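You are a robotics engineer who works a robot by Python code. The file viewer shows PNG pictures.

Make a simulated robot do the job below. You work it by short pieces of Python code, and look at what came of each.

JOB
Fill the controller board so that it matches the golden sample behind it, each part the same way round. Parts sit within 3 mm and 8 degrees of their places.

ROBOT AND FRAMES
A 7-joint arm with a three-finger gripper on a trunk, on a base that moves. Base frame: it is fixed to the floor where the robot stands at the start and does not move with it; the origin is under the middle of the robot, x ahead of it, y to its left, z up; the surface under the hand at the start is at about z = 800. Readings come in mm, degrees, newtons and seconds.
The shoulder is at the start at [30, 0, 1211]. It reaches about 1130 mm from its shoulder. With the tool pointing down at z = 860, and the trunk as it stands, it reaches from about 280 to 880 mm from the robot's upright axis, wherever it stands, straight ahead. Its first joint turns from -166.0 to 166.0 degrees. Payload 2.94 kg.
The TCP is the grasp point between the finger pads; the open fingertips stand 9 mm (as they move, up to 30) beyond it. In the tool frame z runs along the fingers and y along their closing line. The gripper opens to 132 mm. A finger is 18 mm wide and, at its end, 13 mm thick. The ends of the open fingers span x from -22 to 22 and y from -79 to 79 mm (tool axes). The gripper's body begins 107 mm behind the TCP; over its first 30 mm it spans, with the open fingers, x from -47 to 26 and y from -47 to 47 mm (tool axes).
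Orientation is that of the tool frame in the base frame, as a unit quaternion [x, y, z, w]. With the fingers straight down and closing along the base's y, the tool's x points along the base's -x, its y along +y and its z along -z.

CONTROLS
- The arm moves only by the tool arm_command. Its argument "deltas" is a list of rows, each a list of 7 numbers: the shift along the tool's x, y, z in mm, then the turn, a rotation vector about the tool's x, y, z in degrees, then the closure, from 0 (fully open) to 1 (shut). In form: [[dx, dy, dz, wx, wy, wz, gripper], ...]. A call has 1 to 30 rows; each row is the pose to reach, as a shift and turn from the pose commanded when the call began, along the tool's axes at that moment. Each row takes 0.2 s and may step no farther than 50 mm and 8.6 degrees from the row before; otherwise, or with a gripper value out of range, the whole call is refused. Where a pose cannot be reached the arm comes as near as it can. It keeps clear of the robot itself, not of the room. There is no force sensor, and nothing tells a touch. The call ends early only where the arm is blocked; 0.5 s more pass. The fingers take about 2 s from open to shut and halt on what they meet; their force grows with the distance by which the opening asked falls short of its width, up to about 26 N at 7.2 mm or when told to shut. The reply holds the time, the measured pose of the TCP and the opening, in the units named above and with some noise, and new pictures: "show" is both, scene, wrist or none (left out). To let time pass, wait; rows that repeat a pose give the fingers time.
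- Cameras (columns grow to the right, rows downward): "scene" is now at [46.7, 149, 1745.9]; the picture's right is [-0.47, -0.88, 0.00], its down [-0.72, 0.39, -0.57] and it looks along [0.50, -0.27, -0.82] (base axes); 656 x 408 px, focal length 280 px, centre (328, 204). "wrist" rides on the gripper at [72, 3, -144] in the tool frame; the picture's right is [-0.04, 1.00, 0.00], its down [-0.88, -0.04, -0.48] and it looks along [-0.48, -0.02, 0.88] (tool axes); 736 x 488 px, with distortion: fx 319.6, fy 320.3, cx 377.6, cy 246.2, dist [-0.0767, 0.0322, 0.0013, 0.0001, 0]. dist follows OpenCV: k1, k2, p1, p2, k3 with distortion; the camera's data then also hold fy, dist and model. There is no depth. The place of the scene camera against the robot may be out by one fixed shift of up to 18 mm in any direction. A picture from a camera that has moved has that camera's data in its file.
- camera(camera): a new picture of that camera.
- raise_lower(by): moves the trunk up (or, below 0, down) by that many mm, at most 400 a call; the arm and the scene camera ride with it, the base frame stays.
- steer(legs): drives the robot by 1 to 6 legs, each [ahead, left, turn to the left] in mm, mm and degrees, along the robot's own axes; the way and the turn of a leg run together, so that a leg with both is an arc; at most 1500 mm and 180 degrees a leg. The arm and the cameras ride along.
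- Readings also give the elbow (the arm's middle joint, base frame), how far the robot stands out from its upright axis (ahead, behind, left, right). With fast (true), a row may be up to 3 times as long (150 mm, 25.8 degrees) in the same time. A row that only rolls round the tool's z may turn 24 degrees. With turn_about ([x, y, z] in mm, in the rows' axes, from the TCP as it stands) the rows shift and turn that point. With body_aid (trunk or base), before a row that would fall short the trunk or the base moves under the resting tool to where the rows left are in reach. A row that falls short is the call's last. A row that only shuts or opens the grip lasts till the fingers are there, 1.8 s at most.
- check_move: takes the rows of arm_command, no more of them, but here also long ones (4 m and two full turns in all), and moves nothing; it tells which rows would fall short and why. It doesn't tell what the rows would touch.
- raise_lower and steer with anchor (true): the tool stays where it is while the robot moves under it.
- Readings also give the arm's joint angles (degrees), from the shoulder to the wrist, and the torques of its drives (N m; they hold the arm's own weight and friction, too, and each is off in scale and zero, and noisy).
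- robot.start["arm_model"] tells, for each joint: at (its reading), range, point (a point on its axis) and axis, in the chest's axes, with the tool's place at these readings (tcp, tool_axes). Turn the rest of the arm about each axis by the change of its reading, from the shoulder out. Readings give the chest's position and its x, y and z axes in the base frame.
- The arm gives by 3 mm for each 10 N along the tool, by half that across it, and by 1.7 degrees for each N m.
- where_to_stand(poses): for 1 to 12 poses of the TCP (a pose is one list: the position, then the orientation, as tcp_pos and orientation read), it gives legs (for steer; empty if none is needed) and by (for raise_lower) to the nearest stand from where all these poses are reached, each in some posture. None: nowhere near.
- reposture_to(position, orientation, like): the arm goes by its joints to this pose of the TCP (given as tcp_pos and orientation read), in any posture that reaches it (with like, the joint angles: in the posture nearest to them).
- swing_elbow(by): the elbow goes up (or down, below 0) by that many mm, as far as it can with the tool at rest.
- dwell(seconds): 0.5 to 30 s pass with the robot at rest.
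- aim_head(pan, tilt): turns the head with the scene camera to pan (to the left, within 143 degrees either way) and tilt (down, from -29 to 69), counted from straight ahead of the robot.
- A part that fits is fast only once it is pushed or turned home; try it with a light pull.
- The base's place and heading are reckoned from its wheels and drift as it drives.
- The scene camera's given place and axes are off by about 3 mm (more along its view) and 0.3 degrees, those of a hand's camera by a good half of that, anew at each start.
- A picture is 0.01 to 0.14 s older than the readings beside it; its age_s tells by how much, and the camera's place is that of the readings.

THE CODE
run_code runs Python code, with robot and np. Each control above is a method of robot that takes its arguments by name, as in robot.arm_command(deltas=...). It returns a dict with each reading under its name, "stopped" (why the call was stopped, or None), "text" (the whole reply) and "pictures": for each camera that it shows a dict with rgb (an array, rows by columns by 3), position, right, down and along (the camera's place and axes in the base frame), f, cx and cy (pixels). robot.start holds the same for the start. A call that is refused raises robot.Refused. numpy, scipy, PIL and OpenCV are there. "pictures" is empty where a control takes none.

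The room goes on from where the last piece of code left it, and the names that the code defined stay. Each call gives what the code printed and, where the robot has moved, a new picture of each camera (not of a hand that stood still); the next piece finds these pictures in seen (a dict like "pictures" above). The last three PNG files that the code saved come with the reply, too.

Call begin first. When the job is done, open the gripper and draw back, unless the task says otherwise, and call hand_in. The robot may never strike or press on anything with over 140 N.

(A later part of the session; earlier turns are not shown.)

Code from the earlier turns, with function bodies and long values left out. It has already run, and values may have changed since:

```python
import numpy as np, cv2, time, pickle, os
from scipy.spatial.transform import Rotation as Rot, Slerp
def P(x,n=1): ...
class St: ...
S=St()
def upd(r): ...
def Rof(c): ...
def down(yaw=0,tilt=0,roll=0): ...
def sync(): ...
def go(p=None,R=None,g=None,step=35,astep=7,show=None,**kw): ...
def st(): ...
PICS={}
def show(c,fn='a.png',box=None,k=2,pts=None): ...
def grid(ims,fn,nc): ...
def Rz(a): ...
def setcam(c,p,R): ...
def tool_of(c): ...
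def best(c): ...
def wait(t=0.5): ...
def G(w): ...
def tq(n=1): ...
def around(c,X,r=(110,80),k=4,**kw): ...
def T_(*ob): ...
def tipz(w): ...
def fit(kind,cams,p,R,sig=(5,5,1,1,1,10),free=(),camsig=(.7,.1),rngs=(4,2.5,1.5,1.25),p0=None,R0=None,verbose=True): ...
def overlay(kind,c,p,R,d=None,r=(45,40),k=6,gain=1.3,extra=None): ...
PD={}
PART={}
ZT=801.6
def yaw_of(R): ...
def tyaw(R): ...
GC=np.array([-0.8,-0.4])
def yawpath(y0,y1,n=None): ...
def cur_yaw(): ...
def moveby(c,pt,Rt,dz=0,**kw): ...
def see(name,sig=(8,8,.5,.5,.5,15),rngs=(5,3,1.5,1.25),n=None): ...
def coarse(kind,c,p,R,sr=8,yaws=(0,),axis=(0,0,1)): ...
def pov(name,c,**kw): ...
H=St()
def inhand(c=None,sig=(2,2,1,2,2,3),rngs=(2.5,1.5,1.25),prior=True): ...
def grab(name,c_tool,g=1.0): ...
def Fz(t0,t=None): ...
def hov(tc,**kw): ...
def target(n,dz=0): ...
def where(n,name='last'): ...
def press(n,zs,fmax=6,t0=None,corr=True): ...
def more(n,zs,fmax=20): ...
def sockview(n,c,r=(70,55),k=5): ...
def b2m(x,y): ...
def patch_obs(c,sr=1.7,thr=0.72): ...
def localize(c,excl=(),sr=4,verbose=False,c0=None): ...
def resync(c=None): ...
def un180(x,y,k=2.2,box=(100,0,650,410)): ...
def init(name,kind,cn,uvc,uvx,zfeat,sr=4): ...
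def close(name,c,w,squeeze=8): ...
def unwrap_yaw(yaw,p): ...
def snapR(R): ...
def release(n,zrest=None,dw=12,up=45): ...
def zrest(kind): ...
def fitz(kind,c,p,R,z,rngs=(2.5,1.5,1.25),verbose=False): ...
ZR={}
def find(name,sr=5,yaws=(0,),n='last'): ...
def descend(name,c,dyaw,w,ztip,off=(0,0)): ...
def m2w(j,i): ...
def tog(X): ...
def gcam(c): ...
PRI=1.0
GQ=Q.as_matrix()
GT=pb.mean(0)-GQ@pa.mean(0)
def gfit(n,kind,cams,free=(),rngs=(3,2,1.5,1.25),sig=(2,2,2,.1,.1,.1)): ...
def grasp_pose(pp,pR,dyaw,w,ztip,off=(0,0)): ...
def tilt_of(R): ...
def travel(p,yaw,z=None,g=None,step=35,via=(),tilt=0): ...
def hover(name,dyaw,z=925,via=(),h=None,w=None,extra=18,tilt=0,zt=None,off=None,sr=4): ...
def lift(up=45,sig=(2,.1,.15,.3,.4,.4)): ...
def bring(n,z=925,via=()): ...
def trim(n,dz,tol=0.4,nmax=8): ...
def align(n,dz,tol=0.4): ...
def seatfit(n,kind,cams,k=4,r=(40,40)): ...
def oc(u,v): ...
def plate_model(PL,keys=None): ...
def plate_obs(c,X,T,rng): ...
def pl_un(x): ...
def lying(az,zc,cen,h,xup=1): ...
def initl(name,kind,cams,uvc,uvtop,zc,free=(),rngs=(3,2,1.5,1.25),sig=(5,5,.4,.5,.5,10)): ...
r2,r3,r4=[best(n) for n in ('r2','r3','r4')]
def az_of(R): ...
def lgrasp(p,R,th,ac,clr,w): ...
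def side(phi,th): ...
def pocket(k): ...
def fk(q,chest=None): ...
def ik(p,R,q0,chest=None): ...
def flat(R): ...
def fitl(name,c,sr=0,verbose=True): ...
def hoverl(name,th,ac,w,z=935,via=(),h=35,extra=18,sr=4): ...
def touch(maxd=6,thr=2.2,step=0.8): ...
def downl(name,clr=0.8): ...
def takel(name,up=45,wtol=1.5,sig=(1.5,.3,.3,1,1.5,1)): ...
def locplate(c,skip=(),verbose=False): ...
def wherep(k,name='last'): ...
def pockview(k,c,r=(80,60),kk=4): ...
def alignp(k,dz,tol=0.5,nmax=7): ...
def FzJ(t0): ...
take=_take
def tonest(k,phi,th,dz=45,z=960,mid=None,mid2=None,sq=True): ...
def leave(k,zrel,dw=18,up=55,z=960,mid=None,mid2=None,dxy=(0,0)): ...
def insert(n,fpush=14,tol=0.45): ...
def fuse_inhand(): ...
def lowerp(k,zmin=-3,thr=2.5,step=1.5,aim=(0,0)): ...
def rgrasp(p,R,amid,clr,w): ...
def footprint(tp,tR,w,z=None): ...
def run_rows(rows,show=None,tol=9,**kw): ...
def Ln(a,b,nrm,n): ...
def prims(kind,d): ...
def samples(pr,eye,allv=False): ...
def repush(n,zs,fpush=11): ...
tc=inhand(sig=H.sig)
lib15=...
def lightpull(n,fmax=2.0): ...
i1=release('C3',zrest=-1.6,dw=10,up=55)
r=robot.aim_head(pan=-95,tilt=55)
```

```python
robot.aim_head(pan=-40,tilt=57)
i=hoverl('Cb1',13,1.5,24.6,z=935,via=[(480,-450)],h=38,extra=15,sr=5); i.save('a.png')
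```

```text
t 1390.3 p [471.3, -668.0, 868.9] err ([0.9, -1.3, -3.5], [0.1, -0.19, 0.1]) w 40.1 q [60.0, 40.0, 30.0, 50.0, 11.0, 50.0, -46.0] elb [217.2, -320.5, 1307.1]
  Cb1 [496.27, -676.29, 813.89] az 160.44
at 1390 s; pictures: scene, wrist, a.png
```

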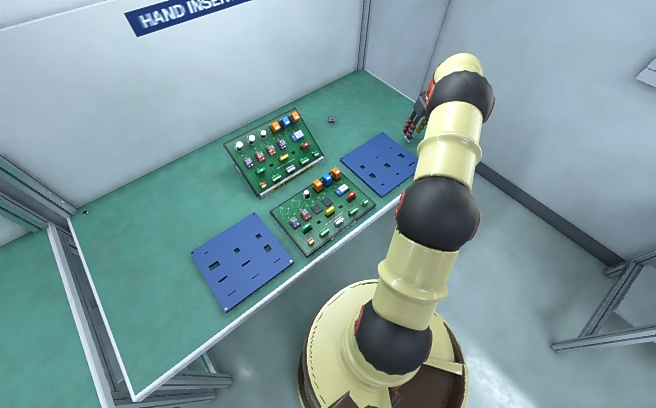

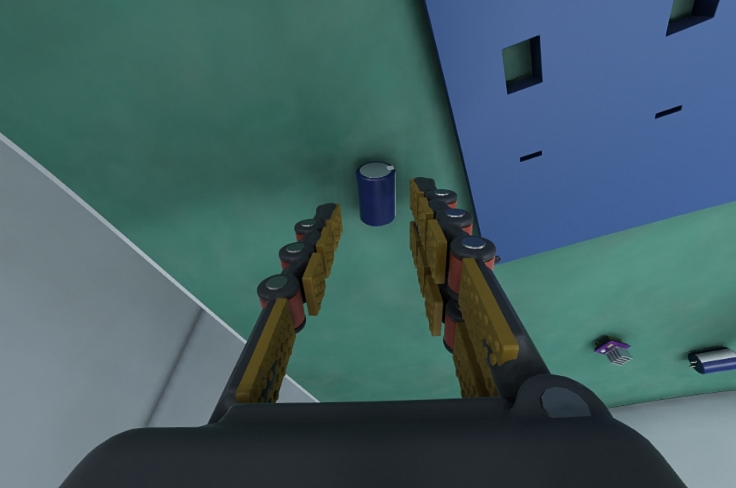

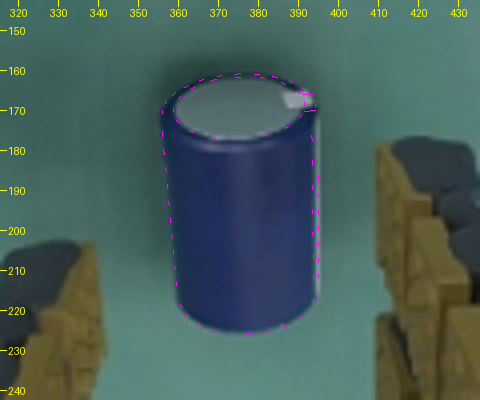

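```python
i0=downl('Cb1',clr=0.8); i1=takel('Cb1',up=60,sig=(1.5,.2,.3,.5,.7,.5))
travel((480,-100,950),0,z=950,via=[(480,-450)],tilt=0)
i2=tonest('k1',-90,13,mid=(500,200),z=950)
c,e=alignp('k1',10,tol=0.9); grid([i1,pockview('k1',c)],'a.png',2)
```

```text
Cb1 [497.59, -677.14, 813.88] az 160.14
  off [0.55, -1.19, -1.62] -0.41
  Cb1 [497.13, -677.85, 813.89] az 159.64
  off [-0.2, -0.08, -0.61] -0.84
  touch [-0.0, 0.5, 0.2, -0.1, -0.2, 2.0, 1.5, 4.6]
  table felt 4.49 below; expected 3.52
  Cb1 [498.09, -677.91, 813.9] az 159.67
  width 24.3 expected in hand [-24.76, -1.18, 28.29]
Cb p [-25.1, -0.62, 28.32] rpy [176.86, 77.5, 177.19] n 68 inl 0.79 
  w 24.3
t 1422.8 p [498.4, 140.0, 890.7] err ([-2.9, 0.0, 0.5], [0.09, -0.2, 0.27]) w 24.3 q [-40.0, 38.0, 39.0, 72.0, -48.0, 98.0, -23.0] elb [308.5, 232.4, 1284.9]
Cb p [-25.04, -0.64, 28.28] rpy [178.11, 77.65, 178.52] n 63 inl 0.68 
[-0.84, -3.26, 45.6] [0.3, -0.1, -0.2] (76, 76)
  at [-0.78, -3.27, 45.69] [0.3, -0.1, -0.2] (76, 77)
  at [-0.39, 0.24, 9.78] [-0.0, 0.0, -0.0] (95, 107)
at 1425 s; pictures: scene, wrist, a.png
```

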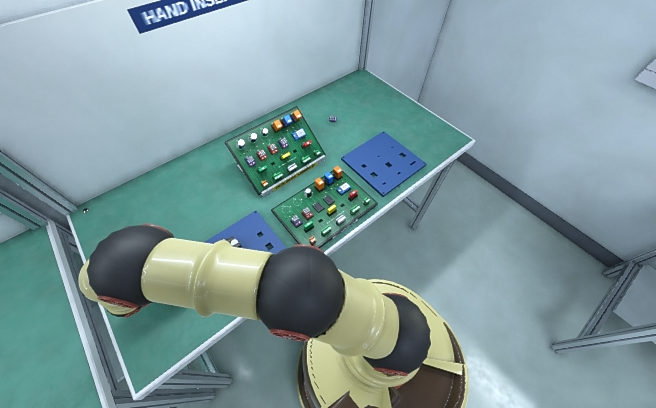

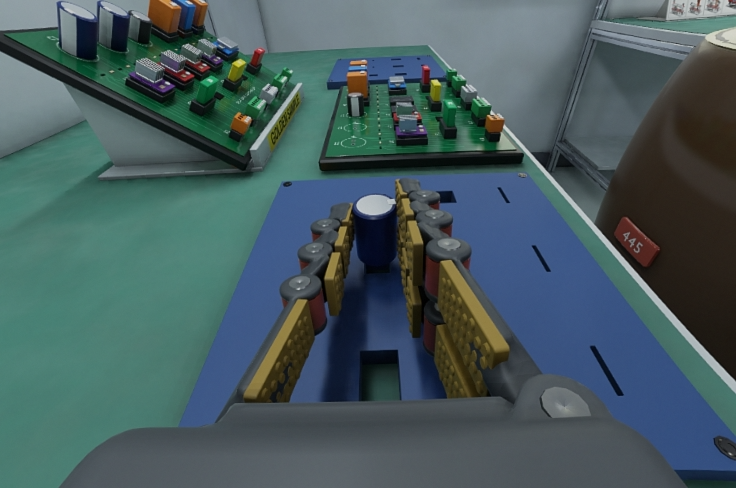

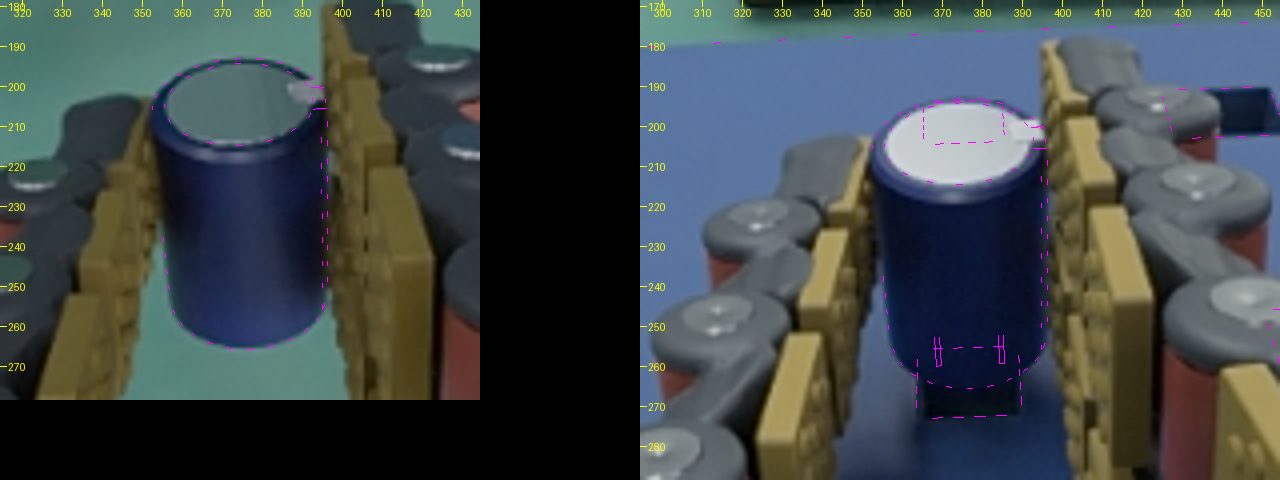

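```python
c,e,f=lowerp('k1',zmin=-3,thr=2.2,step=1.3)
assert e[2]<2.5
i1=leave('k1',e[2]+0.2,mid=(500,200),z=950,up=58)
def capyaw(name,free=()):
    kind,p,R=PART[name]; p,R=coarse(kind,H.c,p,Rz(yaw_of(R)),1,np.arange(-24,25,2))
    p,R,d,_=fit(kind,[H.c],p,R,sig=(3,3,.05,.1,.1,15),free=free,rngs=(2,1.5,1.25)); PD[kind]=d; PART[name]=(kind,p,R); return pov(name,H.c,r=(40,35),k=6)
CAMF=locplate; hover('Cb1',-90,z=935,w=24,zt=14,h=34,extra=18); i2=capyaw('Cb1',('sa','mw','tr','r','h')); grid([i1,i2],'a.png',2)
```

```text
6.8:[0.3, 0.3, 6.7] F0.0 | 5.5:[0.6, 0.3, 5.9] F-0.3 | 4.2:[0.2, -0.4, 4.7] F-0.4 | 2.9:[0.4, -0.2, 4.0] F0.1 | 1.6:[0.1, -0.7, 2.2] F0.2 | 0.3:[0.6, -0.4, 1.0] F-0.6 | -1.0:[0.3, -1.0, 0.0] F3.0
Cb p [501.28, 118.79, 814.78] rpy [-0.37, -1.1, 99.07] n 74 inl 0.82 
t 1444.5 p [495.3, 200.3, 950.8] err ([-4.7, 0.3, 0.8], [0.24, -0.08, 0.46]) w 41.8 q [-23.0, -1.0, 38.0, 94.0, 0.0, 48.0, -66.0] elb [181.2, 64.4, 1466.8]
t 1449.4 p [497.2, 118.3, 893.2] err ([-3.2, -0.5, 1.8], [-0.11, -0.12, 0.69]) w 41.8 q [-14.0, -0.0, 42.0, 98.0, 0.0, 40.0, 4.0] elb [202.3, 45.5, 1452.2]
Cb p [501.69, 118.05, 814.62] rpy [0.05, 0.03, 98.94] n 79 inl 0.78 
Cb p [501.01, 118.1, 814.62] rpy [0.0, -0.02, 99.59] n 79 inl 0.94 {'sa': 25.91, 'mw': 2.5, 'tr': 9.92, 'r': 12.28, 'h': 37.3}
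at 1449 s; pictures: scene, wrist, a.png
```

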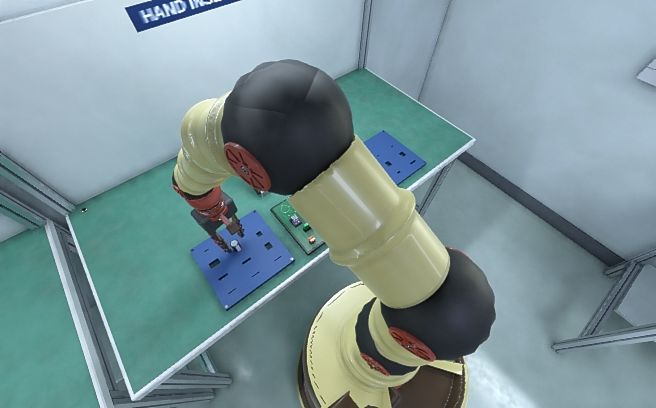

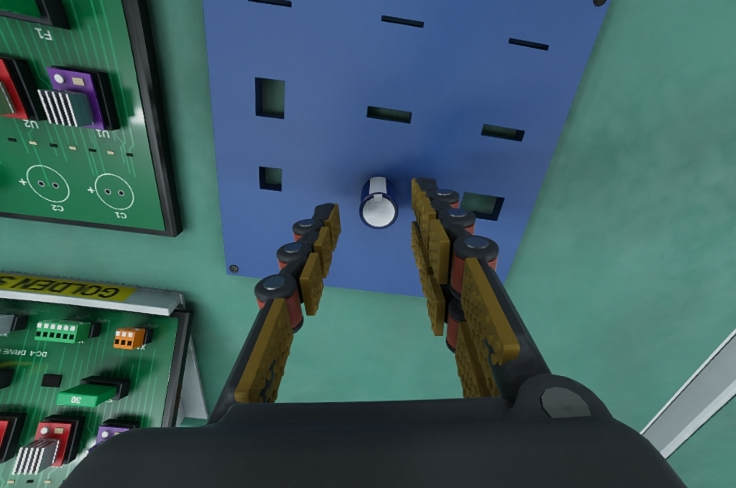

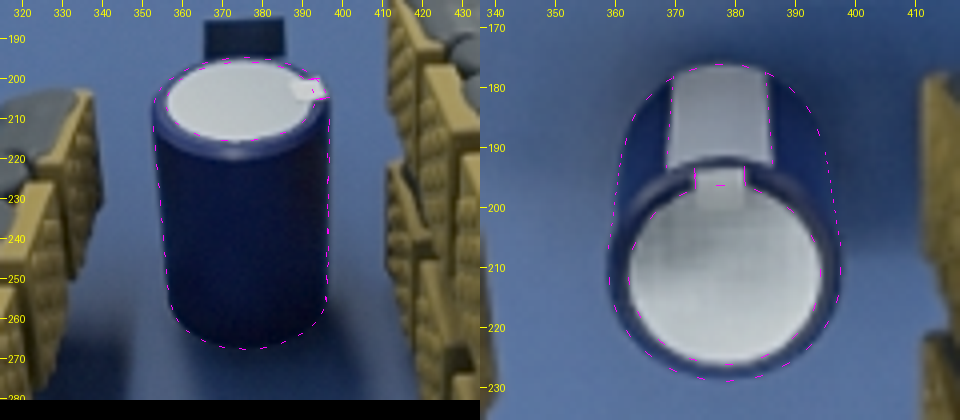

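```python
PD['Cb'].update(h=36.4,tr=10.0,r=12.25); H.c=find('Cb1'); H.gr=(-90,23.8,14,(0,0))
i1=take('Cb1',sig=(2,.6,.15,.3,.4,5)); CAMF=best; i2=bring('C2',z=945); grid([i1,i2],'a.png',2)
```

```text
Cb p [501.3, 118.12, 814.63] rpy [0.06, 0.01, 99.45] n 78 inl 0.91 
  off in tool [0.75, 0.31, -0.26] yaw -0.01
  off in tool [0.5, -0.5, 0.05] yaw -0.11
  width 23.9 expected in hand [-0.3, -0.92, 42.69]
Cb p [-0.47, -0.08, 42.66] rpy [-179.69, 0.11, 89.97] n 82 inl 0.87 
  w 23.9
t 1463.8 p [520.4, -124.6, 888.6] err ([-0.6, -1.0, -1.4], [-0.0, -0.16, 0.46]) w 23.9 q [14.0, 3.0, 41.0, 95.0, 0.0, 40.0, 76.0] elb [221.1, -48.5, 1445.8]
Cb p [-0.45, -0.05, 42.7] rpy [-179.56, 0.13, 89.87] n 81 inl 0.77 
  at [0.35, -0.56, 29.23] [0.5, -0.36, 0.47] n (78, 48)
  at [0.28, 0.11, 9.9] [0.08, 0.15, -0.0] n (75, 44)
  trim [0.3, 0.1, 9.9] [0.1, 0.1, -0.0] (74, 44)
at 1466 s; pictures: scene, wrist, a.png
```

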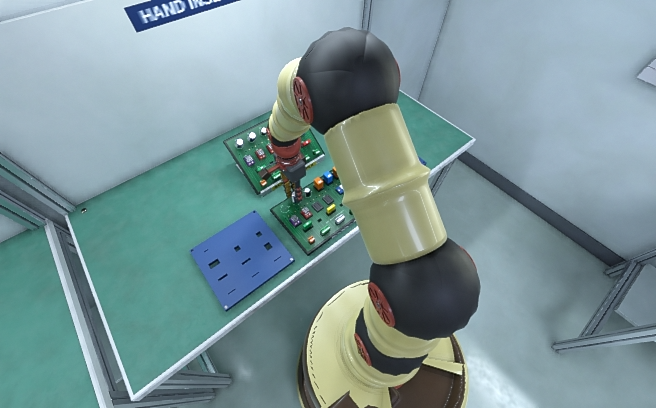

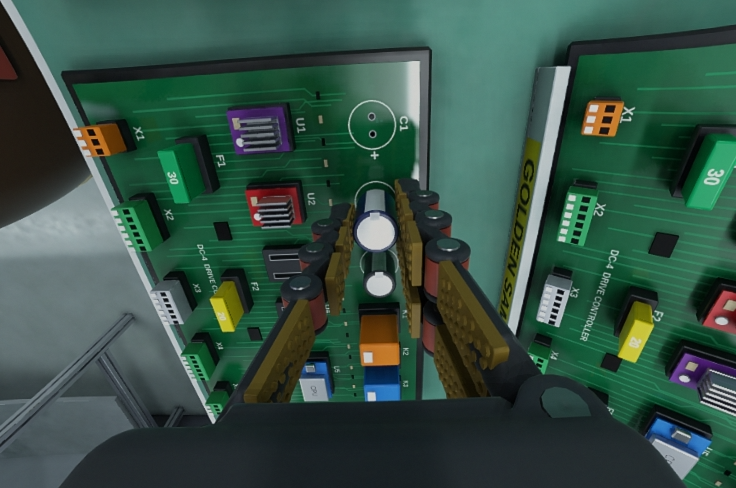

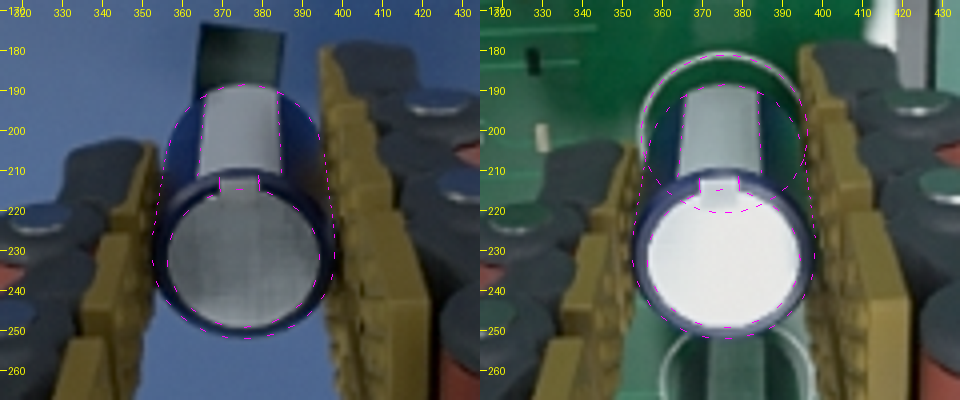

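```python
ok=False
if insert('C2',fpush=13,pull=False): ok=lightpull('C2',1.8)
if ok: release('C2',zrest=H.zrest-0.8,dw=10,up=60).save('a.png')
```

```text
[0.2, -0.1, 8.0] | 6.5:[-0.2, -0.2, 6.4] F0.4 | 5.0:[0.3, -0.3, 5.1] F-0.4 | 3.5:[-0.2, -0.2, 4.7] F1.1 | 2.0:[-0.0, 0.3, 1.9] F0.0 | 0.5:[-0.1, 0.4, 1.5] F1.6 | -1.0:[0.1, 0.4, -0.1] F2.3 | -2.5:[0.1, 0.4, -0.1] F4.3 | -4.0:[0.1, 0.4, -0.1] F8.2 | -5.5:[0.2, 0.4, -0.1] F11.9 | -7.0:[0.2, 0.4, -0.1] F13.4
pull -2.3:-0.04 F3.1 | pull -1.7:-0.05 F3.9 | pull -1.1:-0.04 F1.9 | pull -0.5:-0.04 F2.2 | pull 0.1:-0.04 F-0.1 | pull 0.7:-0.08 F-1.8
FAST
seated C2 [0.22, 1.02, 1.99] [0.5, -0.1, -0.2]
at 1492 s; pictures: scene, wrist, a.png
```

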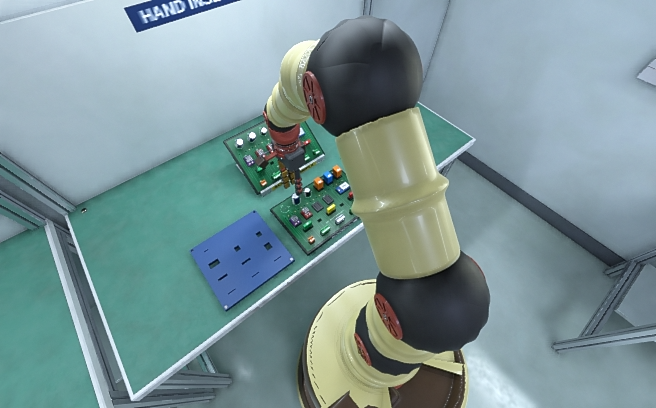

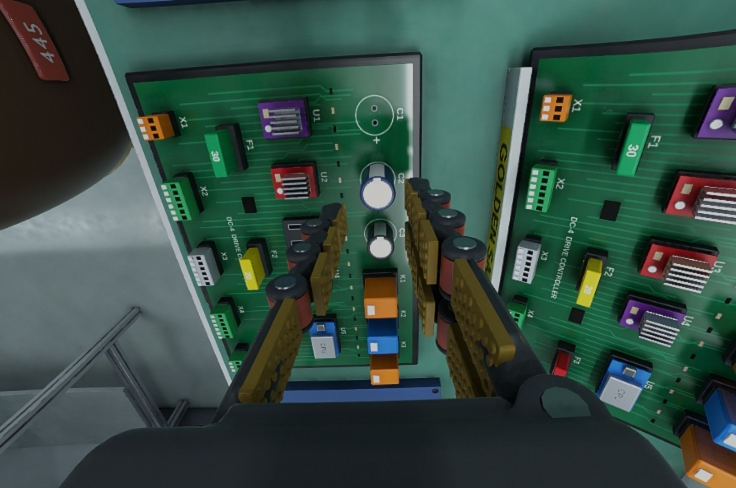

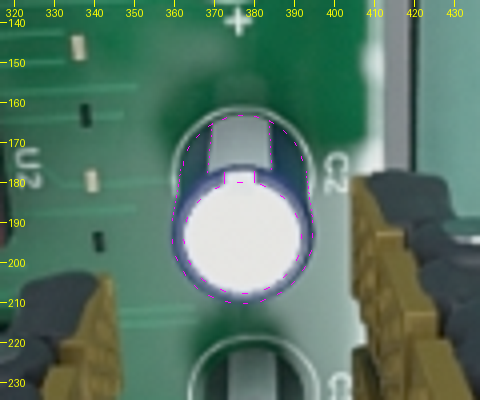

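```python
travel((440,60,1000),0,z=1000,g=G(60)); st()
COR=St(); COR.R=np.eye(3); COR.t=np.zeros(3)
_upd=upd
def upd(r):
    _upd(r); S.p=COR.R@S.p+COR.t; S.R=COR.R@S.R; S.sh=(COR.R@np.r_[r['chest position']]+COR.t)[:2]; return r
def snap(name,cam='wrist'):
    r=robot.camera(camera=cam); c=dict(r['pictures'][cam]); c=setcam(c,COR.R@c['position']+COR.t,COR.R@Rof(c))
    c['tcp']=S.p.copy(); c['R']=S.R.copy(); c['w']=S.w; c['cp']=S.cp.copy(); c['cR']=S.cR.copy()
    PICS[name]=c; pickle.dump({k:v for k,v in c.items()},open('pics/%s.pkl'%name,'wb')); return c
def Fz(t0,t=None):
    t=np.array(S.r['joint torques']) if t is None else t
    return float((t[1]-t0[1])/(np.hypot(*(S.p[:2]-S.sh))-20)*1000)
r=upd(robot.steer(legs=[[0,-380,0]])); sync(); print(r['text'])
```

```text
t 1495.8 p [438.6, 61.1, 1000.8] err ([-1.4, 1.1, 0.8], [-0.11, -0.11, 0.11]) w 60.0 q [-8.0, -14.0, 35.0, 108.0, -0.0, 50.0, 8.0] elb [94.6, 8.2, 1502.2]
t: 1498.4
tcp_pos: [439.5, -317.9, 999.1]
orientation: [-0.001, 1.0, -0.001, 0.0]
gripper_width: 60.0
joint angles: [-8.5, -14.3, 35.4, 108.3, 0.0, 50.3, 8.4]
joint torques: [-0.14, -14.96, -18.53, -11.74, -0.06, 0.08, 0.11]
elbow: [94.7, -367.8, 1503.0]
trunk travel left (down, up): [-154.0, 386.0]
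robot x, y, heading: [2.0, -379.1, -0.2]
stands out: [495.0, 270.0, 271.0, 270.0]
chest position: [3.5, -377.8, 1089.3]
chest axes: [[1.0, -0.0004, -0.0028], [0.0004, 1.0, -0.0021], [0.0028, 0.0021, 1.0]]
head pan, tilt: [-40.1, 57.0]
at 1498 s; pictures: scene, wrist
```

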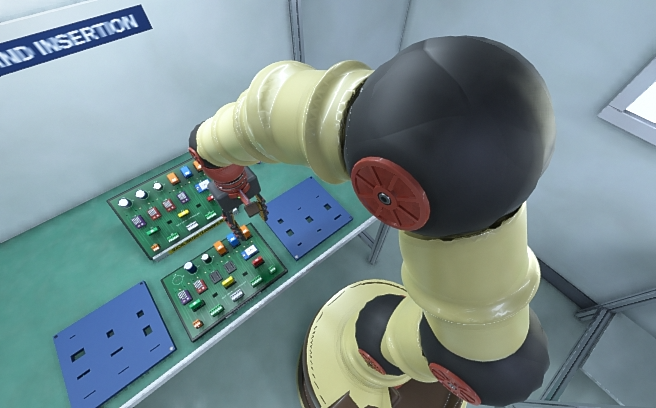

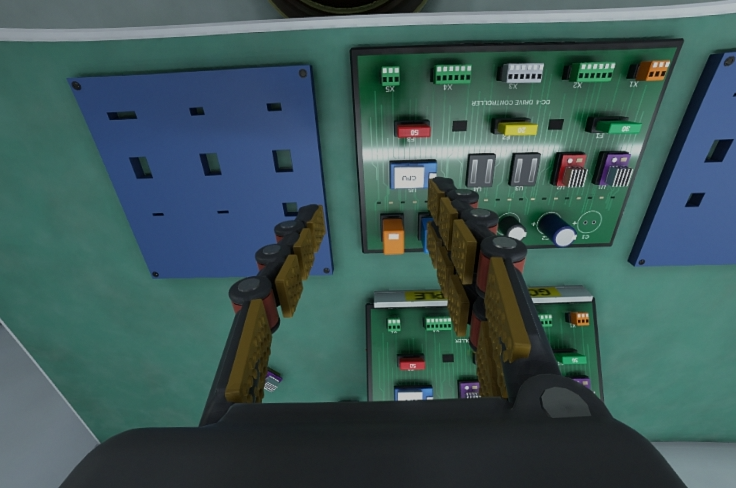

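```python
def register(views):
    global PRI
    A=[];B=[];dy=[]; PRI=0.25
    for p,y in views:
        travel(p,y,g=0); wait(1.2); c=snap('reg'); c1=localize(c,sr=9); c1=localize(c,c0=c1,verbose=True); t0,R0=tool_of(best(c)); t1,R1=tool_of(c1)
        A.append(t0); B.append(t1); dy.append(np.degrees(Rot.from_matrix(R1@R0.T).as_rotvec())); print(P(t1-t0,2),P(dy[-1],2))
    PRI=1.0; Q=Rz(np.mean(dy,0)[2]); t=np.mean(B,0)-Q@np.mean(A,0); COR.R=Q@COR.R; COR.t=Q@COR.t+t; wait(0.5); S.cp,S.cR=t1,R1; print(yaw_of(COR.R),P(COR.t))
register([((450,-240,935),0),((460,-150,935),-40),((440,-230,935),40)]); st()
```

```text
loc n (71, 49) of 72 49 med 0.07 shift [-0.0, -0.0, 0.0] [-0.0, 0.0, 0.0]
[0.37, 0.43, -0.33] [-0.05, -0.01, -0.17]
loc n (75, 66) of 75 67 med 0.07 shift [-0.0, -0.0, -0.0] [-0.0, 0.0, 0.0]
[0.3, 0.37, 0.21] [0.02, -0.03, -0.16]
loc n (104, 61) of 104 62 med 0.09 shift [-0.02, 0.01, -0.0] [-0.01, -0.01, -0.0]
[-1.04, 0.21, -0.23] [-0.06, -0.18, -0.21]
-0.17864687516082456 [0.5, 1.7, -0.1]
t 1509.3 p [441.0, -229.7, 935.4] err ([1.0, 0.0, -0.0], [0.06, 0.27, 0.0]) w 131.8 q [-20.0, -8.0, 39.0, 106.0, 0.0, 42.0, -20.0] elb [146.4, -336.8, 1483.6]
at 1509 s; pictures: scene, wrist
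```

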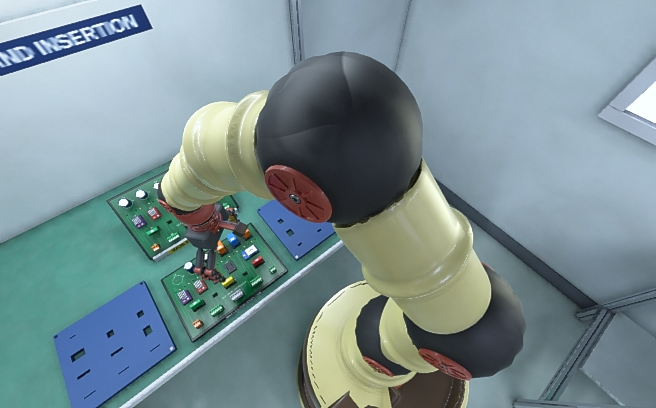

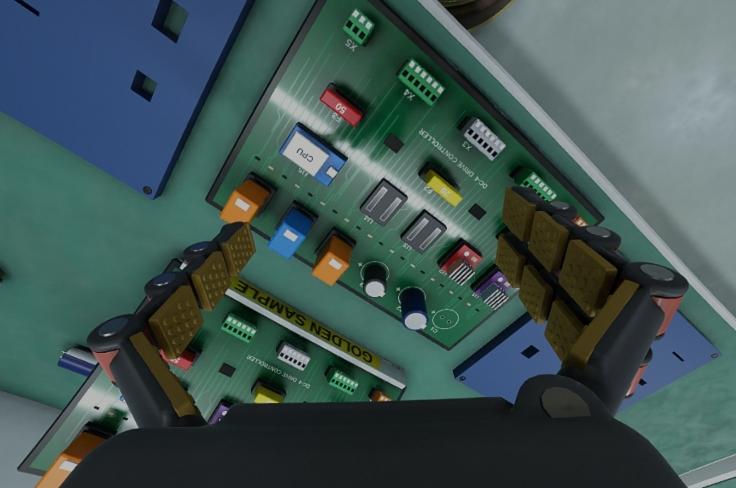

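```python
CAMF=best
i0=hover('Upr',0,z=940,via=[(520,-470)],extra=18); i1=take('Upr'); i2=bring('U4',z=945,via=[(520,-470),(450,-380)]); grid([i0,i1,i2],'a.png',3)
```

```text
t 1515.1 p [774.4, -497.1, 868.2] err ([0.8, -0.7, -0.2], [0.0, 0.0, 0.1]) w 34.5 q [9.0, 42.0, 23.0, 56.0, 0.0, 59.0, -54.0] elb [391.9, -435.9, 1314.6]
U p [771.08, -499.83, 808.6] rpy [-0.03, -0.01, 44.41] n 63 inl 0.95 
  off in tool [0.22, -0.49, -0.27] yaw 0.54
  width 16.0 expected in hand [3.41, -0.95, 31.64]
U p [2.81, -0.44, 31.64] rpy [179.97, 0.07, -179.79] n 39 inl 0.85 
  w 16.0
t 1527.9 p [460.1, -210.6, 887.4] err ([1.0, -0.2, 0.2], [0.0, 0.11, 0.36]) w 16.0 q [-21.0, -0.0, 40.0, 103.0, 0.0, 37.0, 21.0] elb [192.5, -315.0, 1460.4]
U p [2.95, -0.49, 31.63] rpy [-179.87, 0.02, -179.85] n 39 inl 0.87 
  at [0.98, -0.16, 30.27] [0.1, 0.03, 0.28] n (75, 50)
  at [-0.81, -0.27, 11.54] [0.03, 0.16, -0.21] n (63, 49)
  at [-0.41, -0.16, 9.61] [-0.04, 0.2, 0.29] n (63, 46)
  trim [-0.4, -0.2, 9.6] [-0.1, -0.0, 9.9] [-0.0, 0.2, 0.3] (64, 48)
at 1533 s; pictures: scene, wrist, a.png
```

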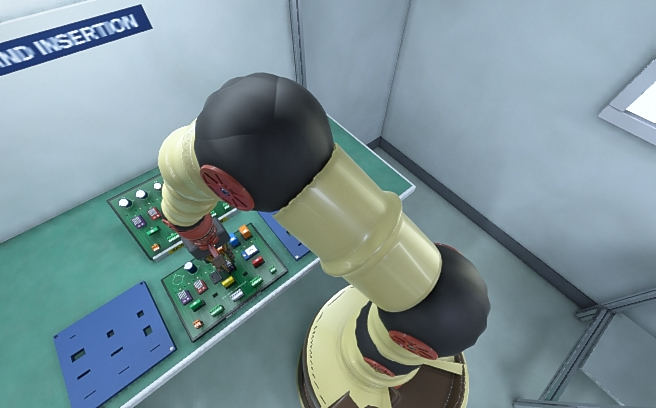

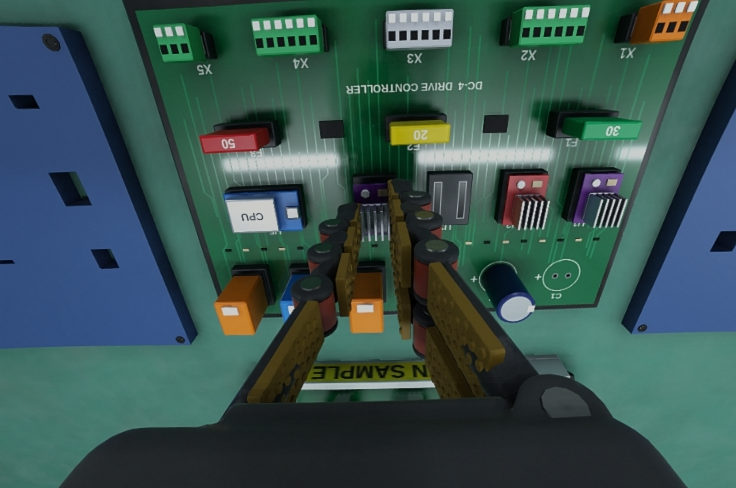

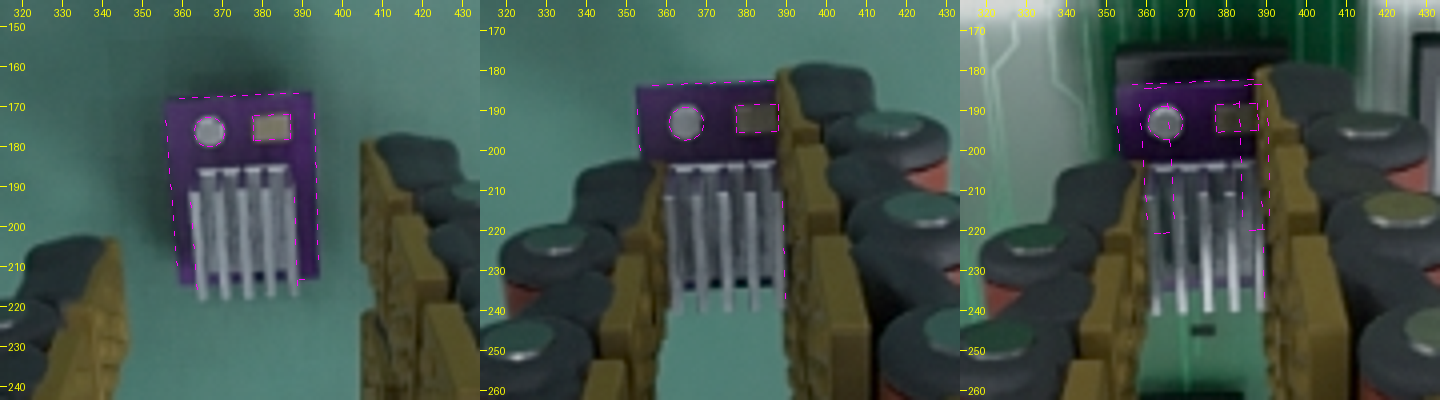

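```python
ok=False
if insert('U4',fpush=14,pull=False): ok=lightpull('U4',2.8)
if ok:
    i1=release('U4',zrest=H.zrest-0.4,dw=8,up=60)
    travel((700,-480,930),90,z=945,via=[(450,-380),(520,-480)],g=0)
    go((715,-440,880),down(90,-30),astep=5); wait(1); st(); c=best(snap('u1'))
    grid([i1,show(c,None,(200,60,560,340),2.5).rotate(180)],'a.png',2)
```

```text
[-0.2, -0.6, 9.6] | [-0.2, -0.6, 9.5] | [-0.4, 0.3, 9.1] | 7.6:[-0.1, 0.4, 7.5] F0.5 | 6.1:[0.2, 0.3, 5.8] F-0.3 | 4.6:[0.2, 0.2, 4.8] F-0.4 | 3.1:[0.2, 0.2, 3.1] F-1.7 | 1.6:[-0.0, 0.0, 0.9] F-2.8 | 0.1:[-0.0, 0.0, 0.9] F0.0 | -1.4:[-0.0, 0.0, 0.9] F4.8 | -2.9:[-0.0, -0.0, 0.9] F6.7 | -4.4:[-0.0, -0.0, 0.9] F9.6 | -5.9:[-0.0, -0.0, 0.9] F13.3 | -7.4:[-0.0, 0.0, 0.9] F17.8
pull -1.3:0.91 F2.9 | pull -0.7:0.93 F1.1 | pull -0.1:0.93 F1.5 | pull 0.5:0.93 F0.4 | pull 1.1:0.94 F-2.6 | pull 1.7:0.94 F-2.5 | pull 2.3:0.95 F-5.8
FAST
seated U4 [0.56, -0.12, -0.46] [-0.3, -0.4, 0.1]
t 1569.0 p [714.4, -442.1, 879.3] err ([-0.6, -2.1, -0.7], [0.23, 0.04, -0.0]) w 132.1 q [16.0, 37.0, 27.0, 64.0, 32.0, 66.0, -123.0] elb [370.4, -478.0, 1331.8]
at 1569 s; pictures: scene, wrist, a.png
```

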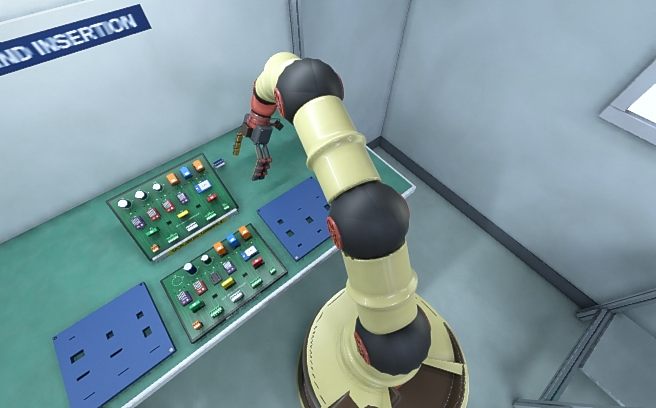

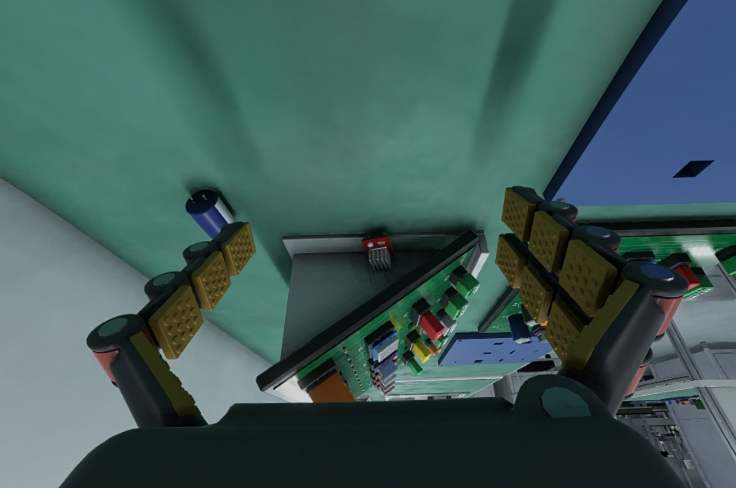

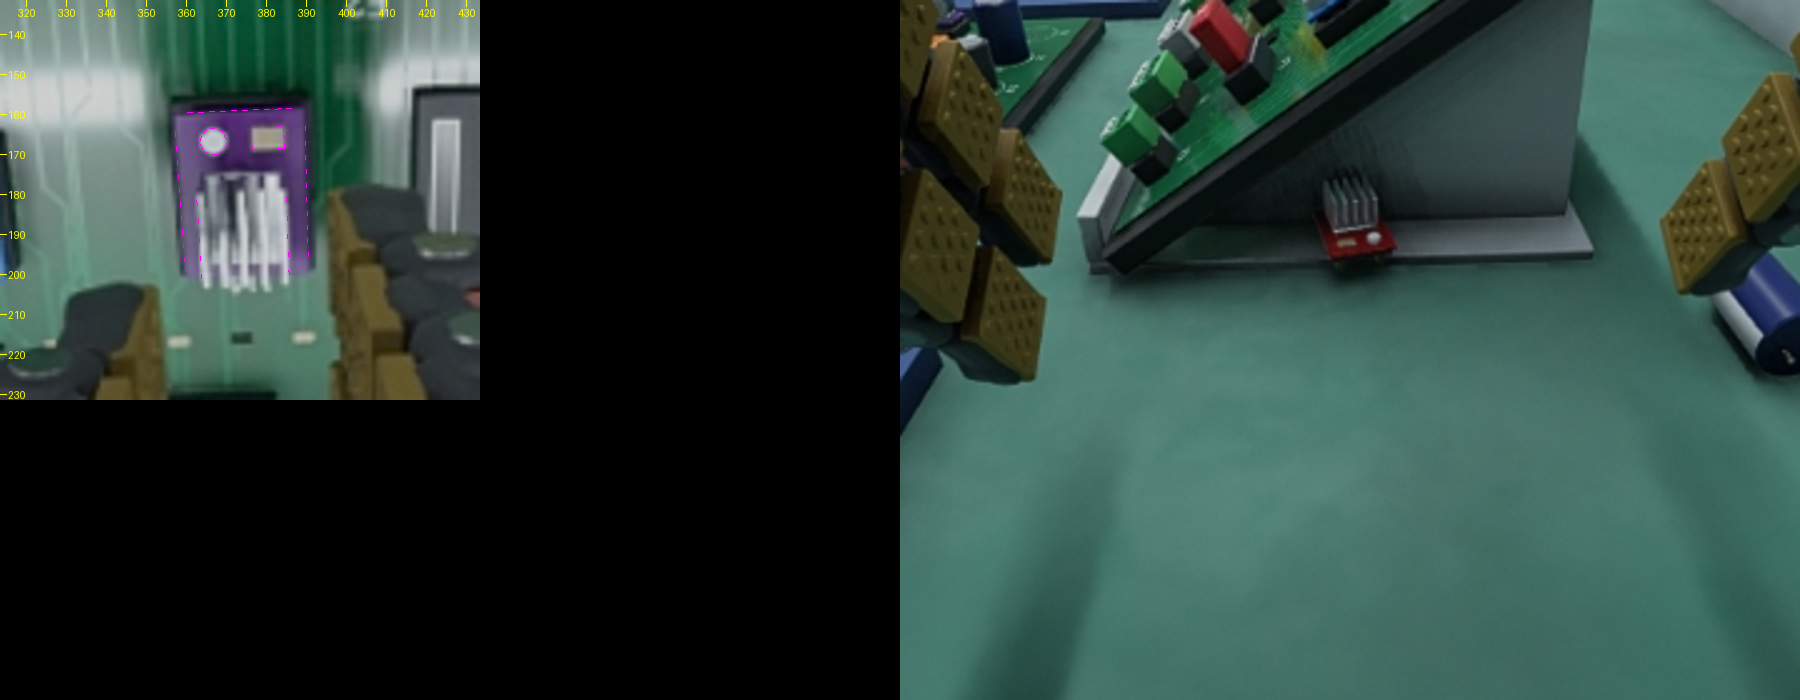

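```python
go((715,-400,862),down(90,-32),g=G(90),step=15); wait(1); u2=best(snap('u2'))
go((700,-410,866),down(55,-30),step=15,astep=5); wait(1); u3=best(snap('u3'))
go((745,-440,868),down(115,-30),step=15,astep=5); wait(1); u4=best(snap('u4')); st(); u1=best('u1')
Xr=(715,-332,815)
grid([around(c,Xr,(100,60),4,gain=1.7) for c in (u2,u3,u4)]+[around(r4,Xr,(100,60),4,gain=1.7)],'a.png',2)
```

```text
t 1578.3 p [745.3, -440.6, 865.9] err ([0.3, -0.6, -2.1], [0.05, 0.09, -0.21]) w 90.4 q [13.0, 53.0, 18.0, 46.0, 23.0, 83.0, -136.0] elb [422.2, -475.9, 1257.9]
at 1578 s; pictures: scene, wrist, a.png
```

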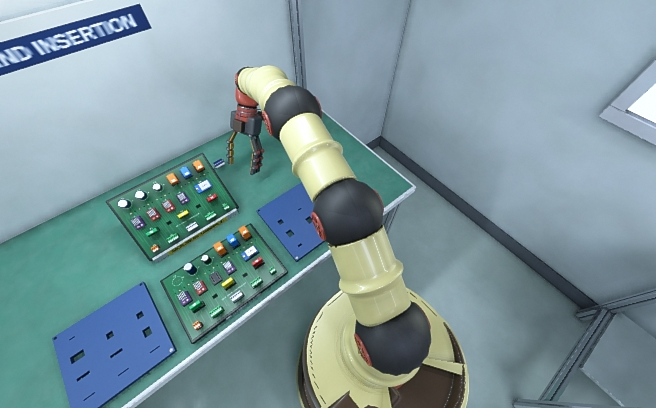

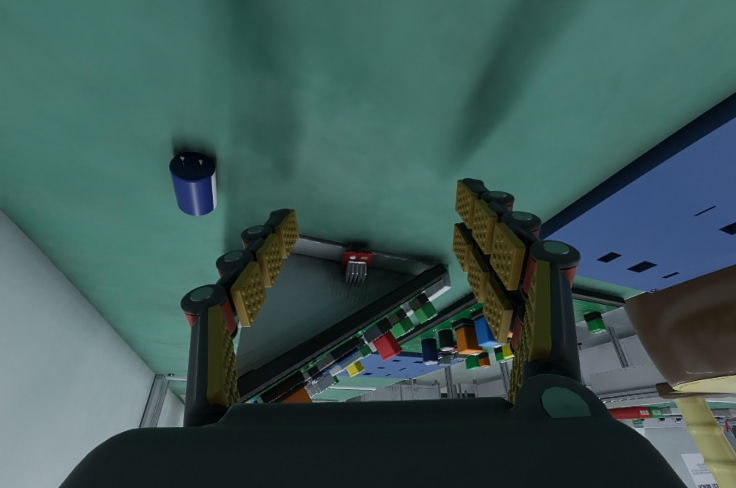

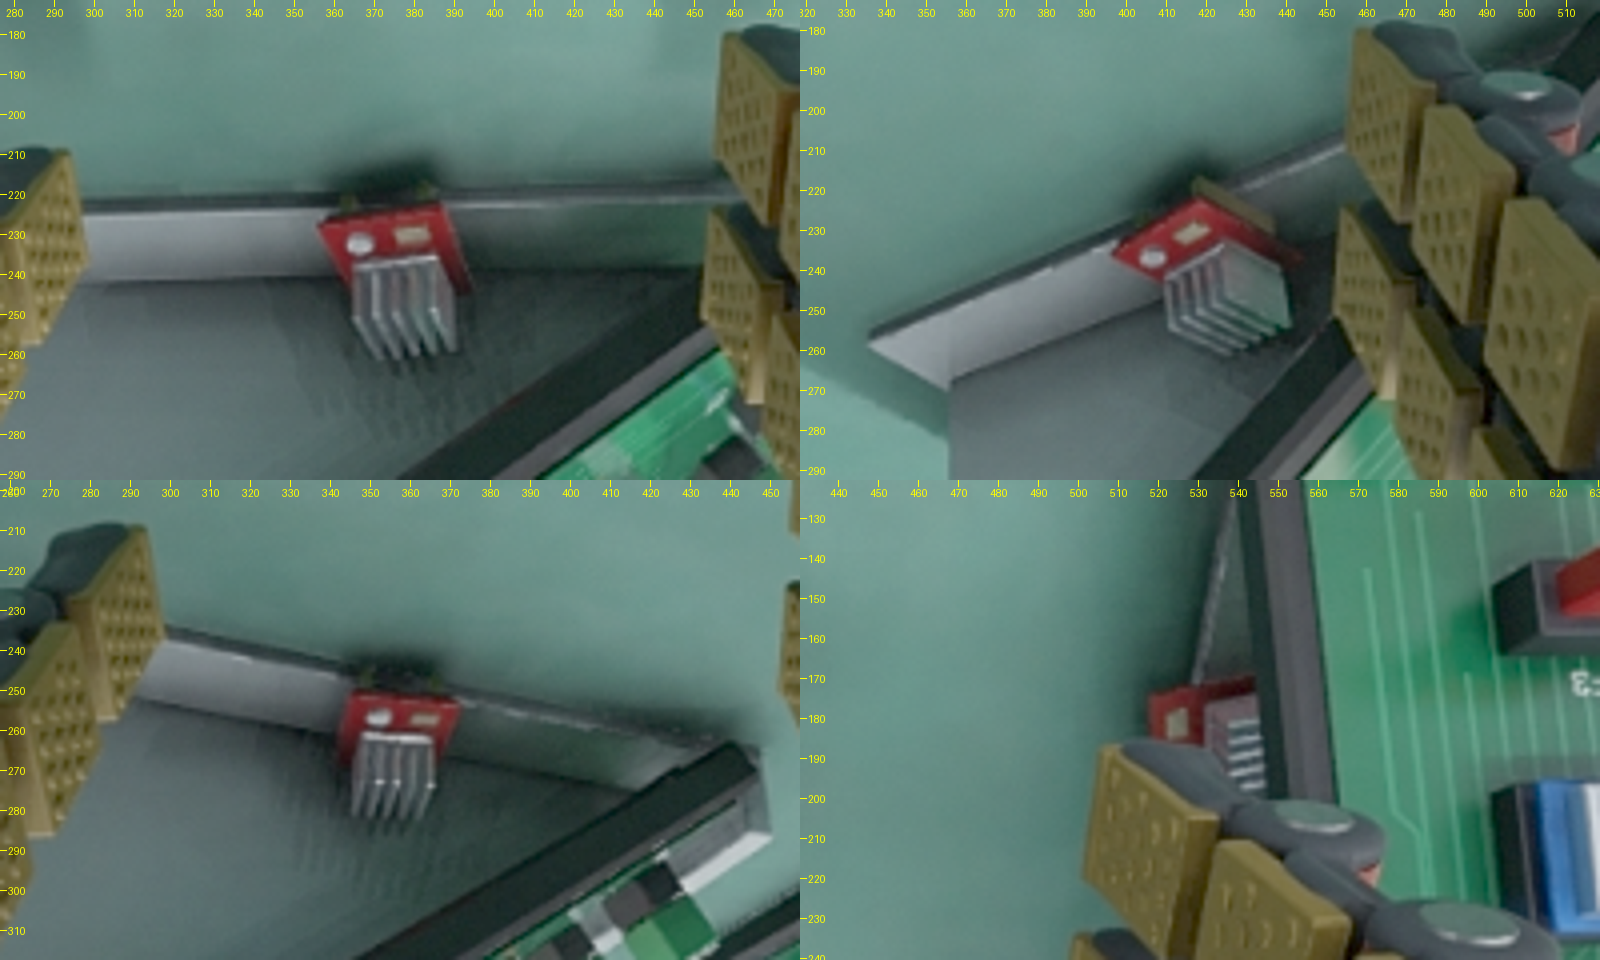

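```python
a=T_((u2,(356,227.5)),(u3,(396.7,236.3)),(u4,(345.5,251.5)))
b=T_((u2,(386.5,222.7)),(u3,(418.5,222.3)),(u4,(372.5,252.5)),(r4,(517.5,174.5)))
d=T_((u2,(394,244.5)),(u3,(444.5,237.5)))
print('foot corner'); T_((u3,(335,259)),(u1,(282.5,238))); print('wall corner'); T_((u3,(355.5,268)),(u1,(293.5,253.5)))
print('board lower edge'); T_((u4,(440.5,263.5)),(u1,(471,229.5)))
yw=np.degrees(np.arctan2(*(d-b)[[1,0]])); print(yw)
p,R,_,cs=fit('U',[u2,u3,u4],(a+d)/2-[0,0,1.8],Rz(yw),sig=(3,3,3,3,3,6),rngs=(2.5,1.5,1.25)); PART['Ur2']=('U',p,R)
edge=tog([[342,-338,817.3-12],[551,-340,817.3-12],[551,-340,817.3],[342,-338,817.3],[342,-338,805.3]]); print(P(edge))
ee=[edge[i]+(edge[i+1]-edge[i])*np.linspace(0,1,12)[:,None] for i in range(4)]
grid([overlay('U',c,p,R,r=(100,70),k=4,gain=1.7,extra=ee) for c in cs[:2]],'a.png',2)
```

```text
[730.5, -341.4, 816.0] [[0.2, 0.2], [-0.2, -0.3], [-0.1, 0.1]]
[707.9, -345.7, 815.2] [[0.1, -0.2], [-0.1, -0.3], [-0.5, 0.6], [-0.3, -0.2]]
[702.2, -314.7, 815.9] [[0.1, -0.4], [0.1, 0.4]]
foot corner
[804.5, -334.0, 805.6] [[-0.2, -0.8], [-0.1, 0.8]]
wall corner
[800.5, -309.1, 807.1] [[-0.0, -0.1], [-0.0, 0.1]]
board lower edge
[631.0, -336.0, 805.6] [[0.1, -0.4], [-0.0, 0.4]]
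100.33343553200046
U p [716.1, -329.69, 815.42] rpy [1.06, -0.66, 101.27] n 209 inl 0.82 
[[632.9, -341.6, 810.4], [803.8, -342.4, 930.7], [796.9, -342.3, 940.5], [626.0, -341.5, 820.2], [632.9, -341.6, 810.4]]
at 1578 s; pictures: a.png
```

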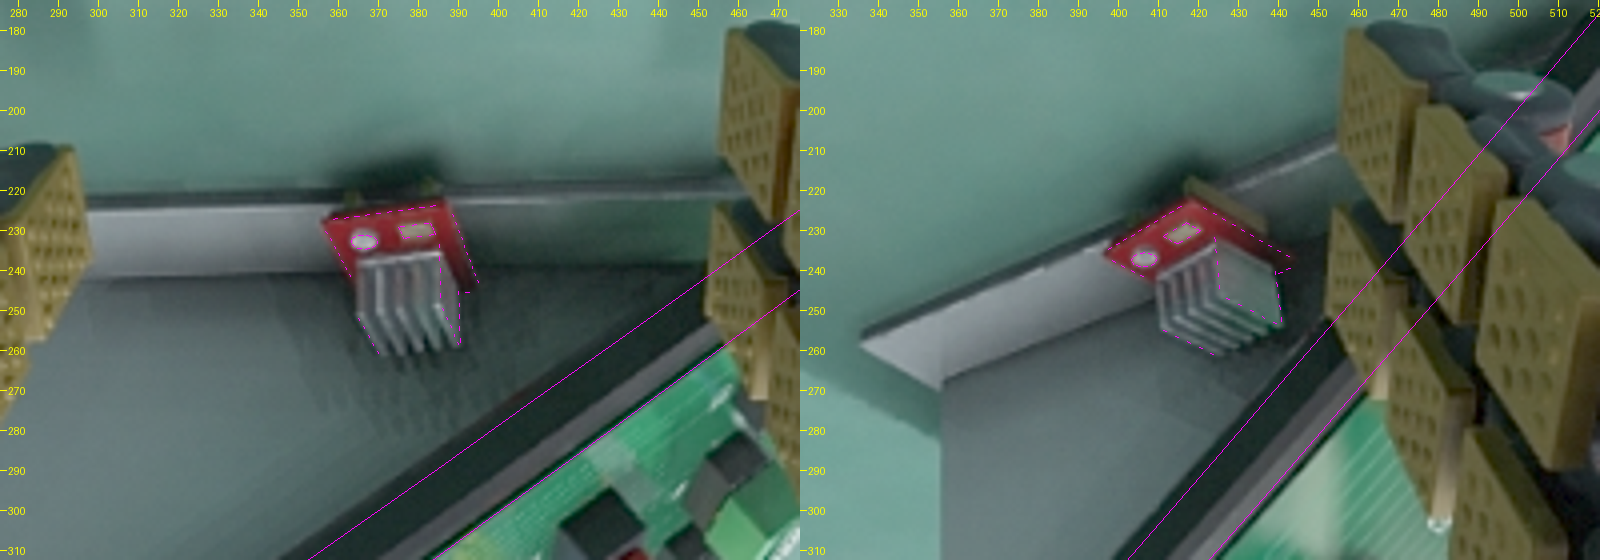

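```python
kind,p,R=PART['Ur2']; p=np.r_[p[:2],814.8]; R=Rz(yaw_of(R)); PART['Ur2']=(kind,p,R); ZR['Ur2']=814.8
def ugrasp(p,R,t=40,uT=-5,dzT=3.3,w=24):
    Rt=down(yaw_of(R)+180,t); T=p+R@[uT,0,dzT]; return T-Rt@[GC[0],GC[1],tipz(w)],Rt
def handpts(w):
    z=tipz(w); out=[]
    for x0,x1,sg in((4,22,1),(-22,-4,1),(-9,9,-1)):
        for (za,zb,th,ex) in((z-24,z,13.5,0),(z-80,z-24,21,2.5),(-107,z-80,None,2.5)):
            ys=np.linspace(w/2,w/2+th,4) if th else np.linspace(w/2,50,4)
            out+= [(x+GC[0],sg*y+GC[1],zz) for x in np.linspace(x0-ex,x1+ex,5) for y in ys for zz in np.linspace(za,zb,12)]
    out+=[(x,y,zz) for x in np.linspace(-50,30,6) for y in np.linspace(-50,50,6) for zz in(-107,-137,-170)]
    out+=[(x,y,zz) for x in np.linspace(30,105,5) for y in np.linspace(-28,34,4) for zz in(-120,-150,-185)]
    return np.array(out)
def boxd(X,lo,hi):
    d=np.maximum(np.array(lo)-X,X-np.array(hi)); return np.linalg.norm(np.maximum(d,0),axis=1)+np.minimum(d.max(1),0)
def clear(tp,tR,w):
    X=handpts(w)@tR.T+tp; Gx=(X-GT)@GQ
    return dict(table=P((X[:,2]-ZT).min()),foot=P(boxd(X,(620,-335.5,790),(805,-40,807.3)).min()),wall=P(boxd(X,(630,-309.5,790),(801,-60,930)).min()),
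      board=P(boxd(Gx,(341,-340,800.5),(556,-33,818)).min()),parts=P(boxd(Gx,(355,-316,817),(535,-60,861)).min()))
for t,uT in((40,-5),(44,-5),(44,-4),(48,-3)):
    gp,gR=ugrasp(p,R,t,uT); print(t,uT,clear(gp,gR,32),clear(gp,gR,24),P(gp))
gp,gR=ugrasp(p,R,42,-5); print(tyaw(gR),ik(gp,gR,np.array([10,40,30,60,40,60,40]),S.r['chest position']))
```

```text
40 -5 {'table': 2.1, 'foot': 3.6, 'wall': 2.6, 'board': 3.5, 'parts': 31.6} {'table': 2.4, 'foot': 4.6, 'wall': 3.6, 'board': 2.7, 'parts': 30.8} [720.9, -352.0, 840.6]
44 -5 {'table': 1.0, 'foot': 2.7, 'wall': 3.6, 'board': 5.3, 'parts': 33.4} {'table': 1.2, 'foot': 3.7, 'wall': 4.6, 'board': 5.5, 'parts': 33.3} [721.2, -353.5, 839.3]
44 -4 {'table': 1.0, 'foot': 2.0, 'wall': 2.6, 'board': 4.3, 'parts': 32.4} {'table': 1.2, 'foot': 2.9, 'wall': 3.6, 'board': 4.7, 'parts': 32.6} [721.0, -352.5, 839.3]
48 -3 {'table': -0.1, 'foot': 0.9, 'wall': 2.7, 'board': 5.1, 'parts': 33.0} {'table': 0.2, 'foot': 1.3, 'wall': 3.7, 'board': 5.6, 'parts': 33.8} [721.1, -352.9, 837.9]
-78.7264029404875 (array([11.80239588, 47.13357171, 26.19858832, 55.86855558, 39.70265429,
       74.6806061 , 47.7832654 ]), np.float64(0.001111671975235942))
at 1578 s; pictures: none, as the robot has not moved
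```

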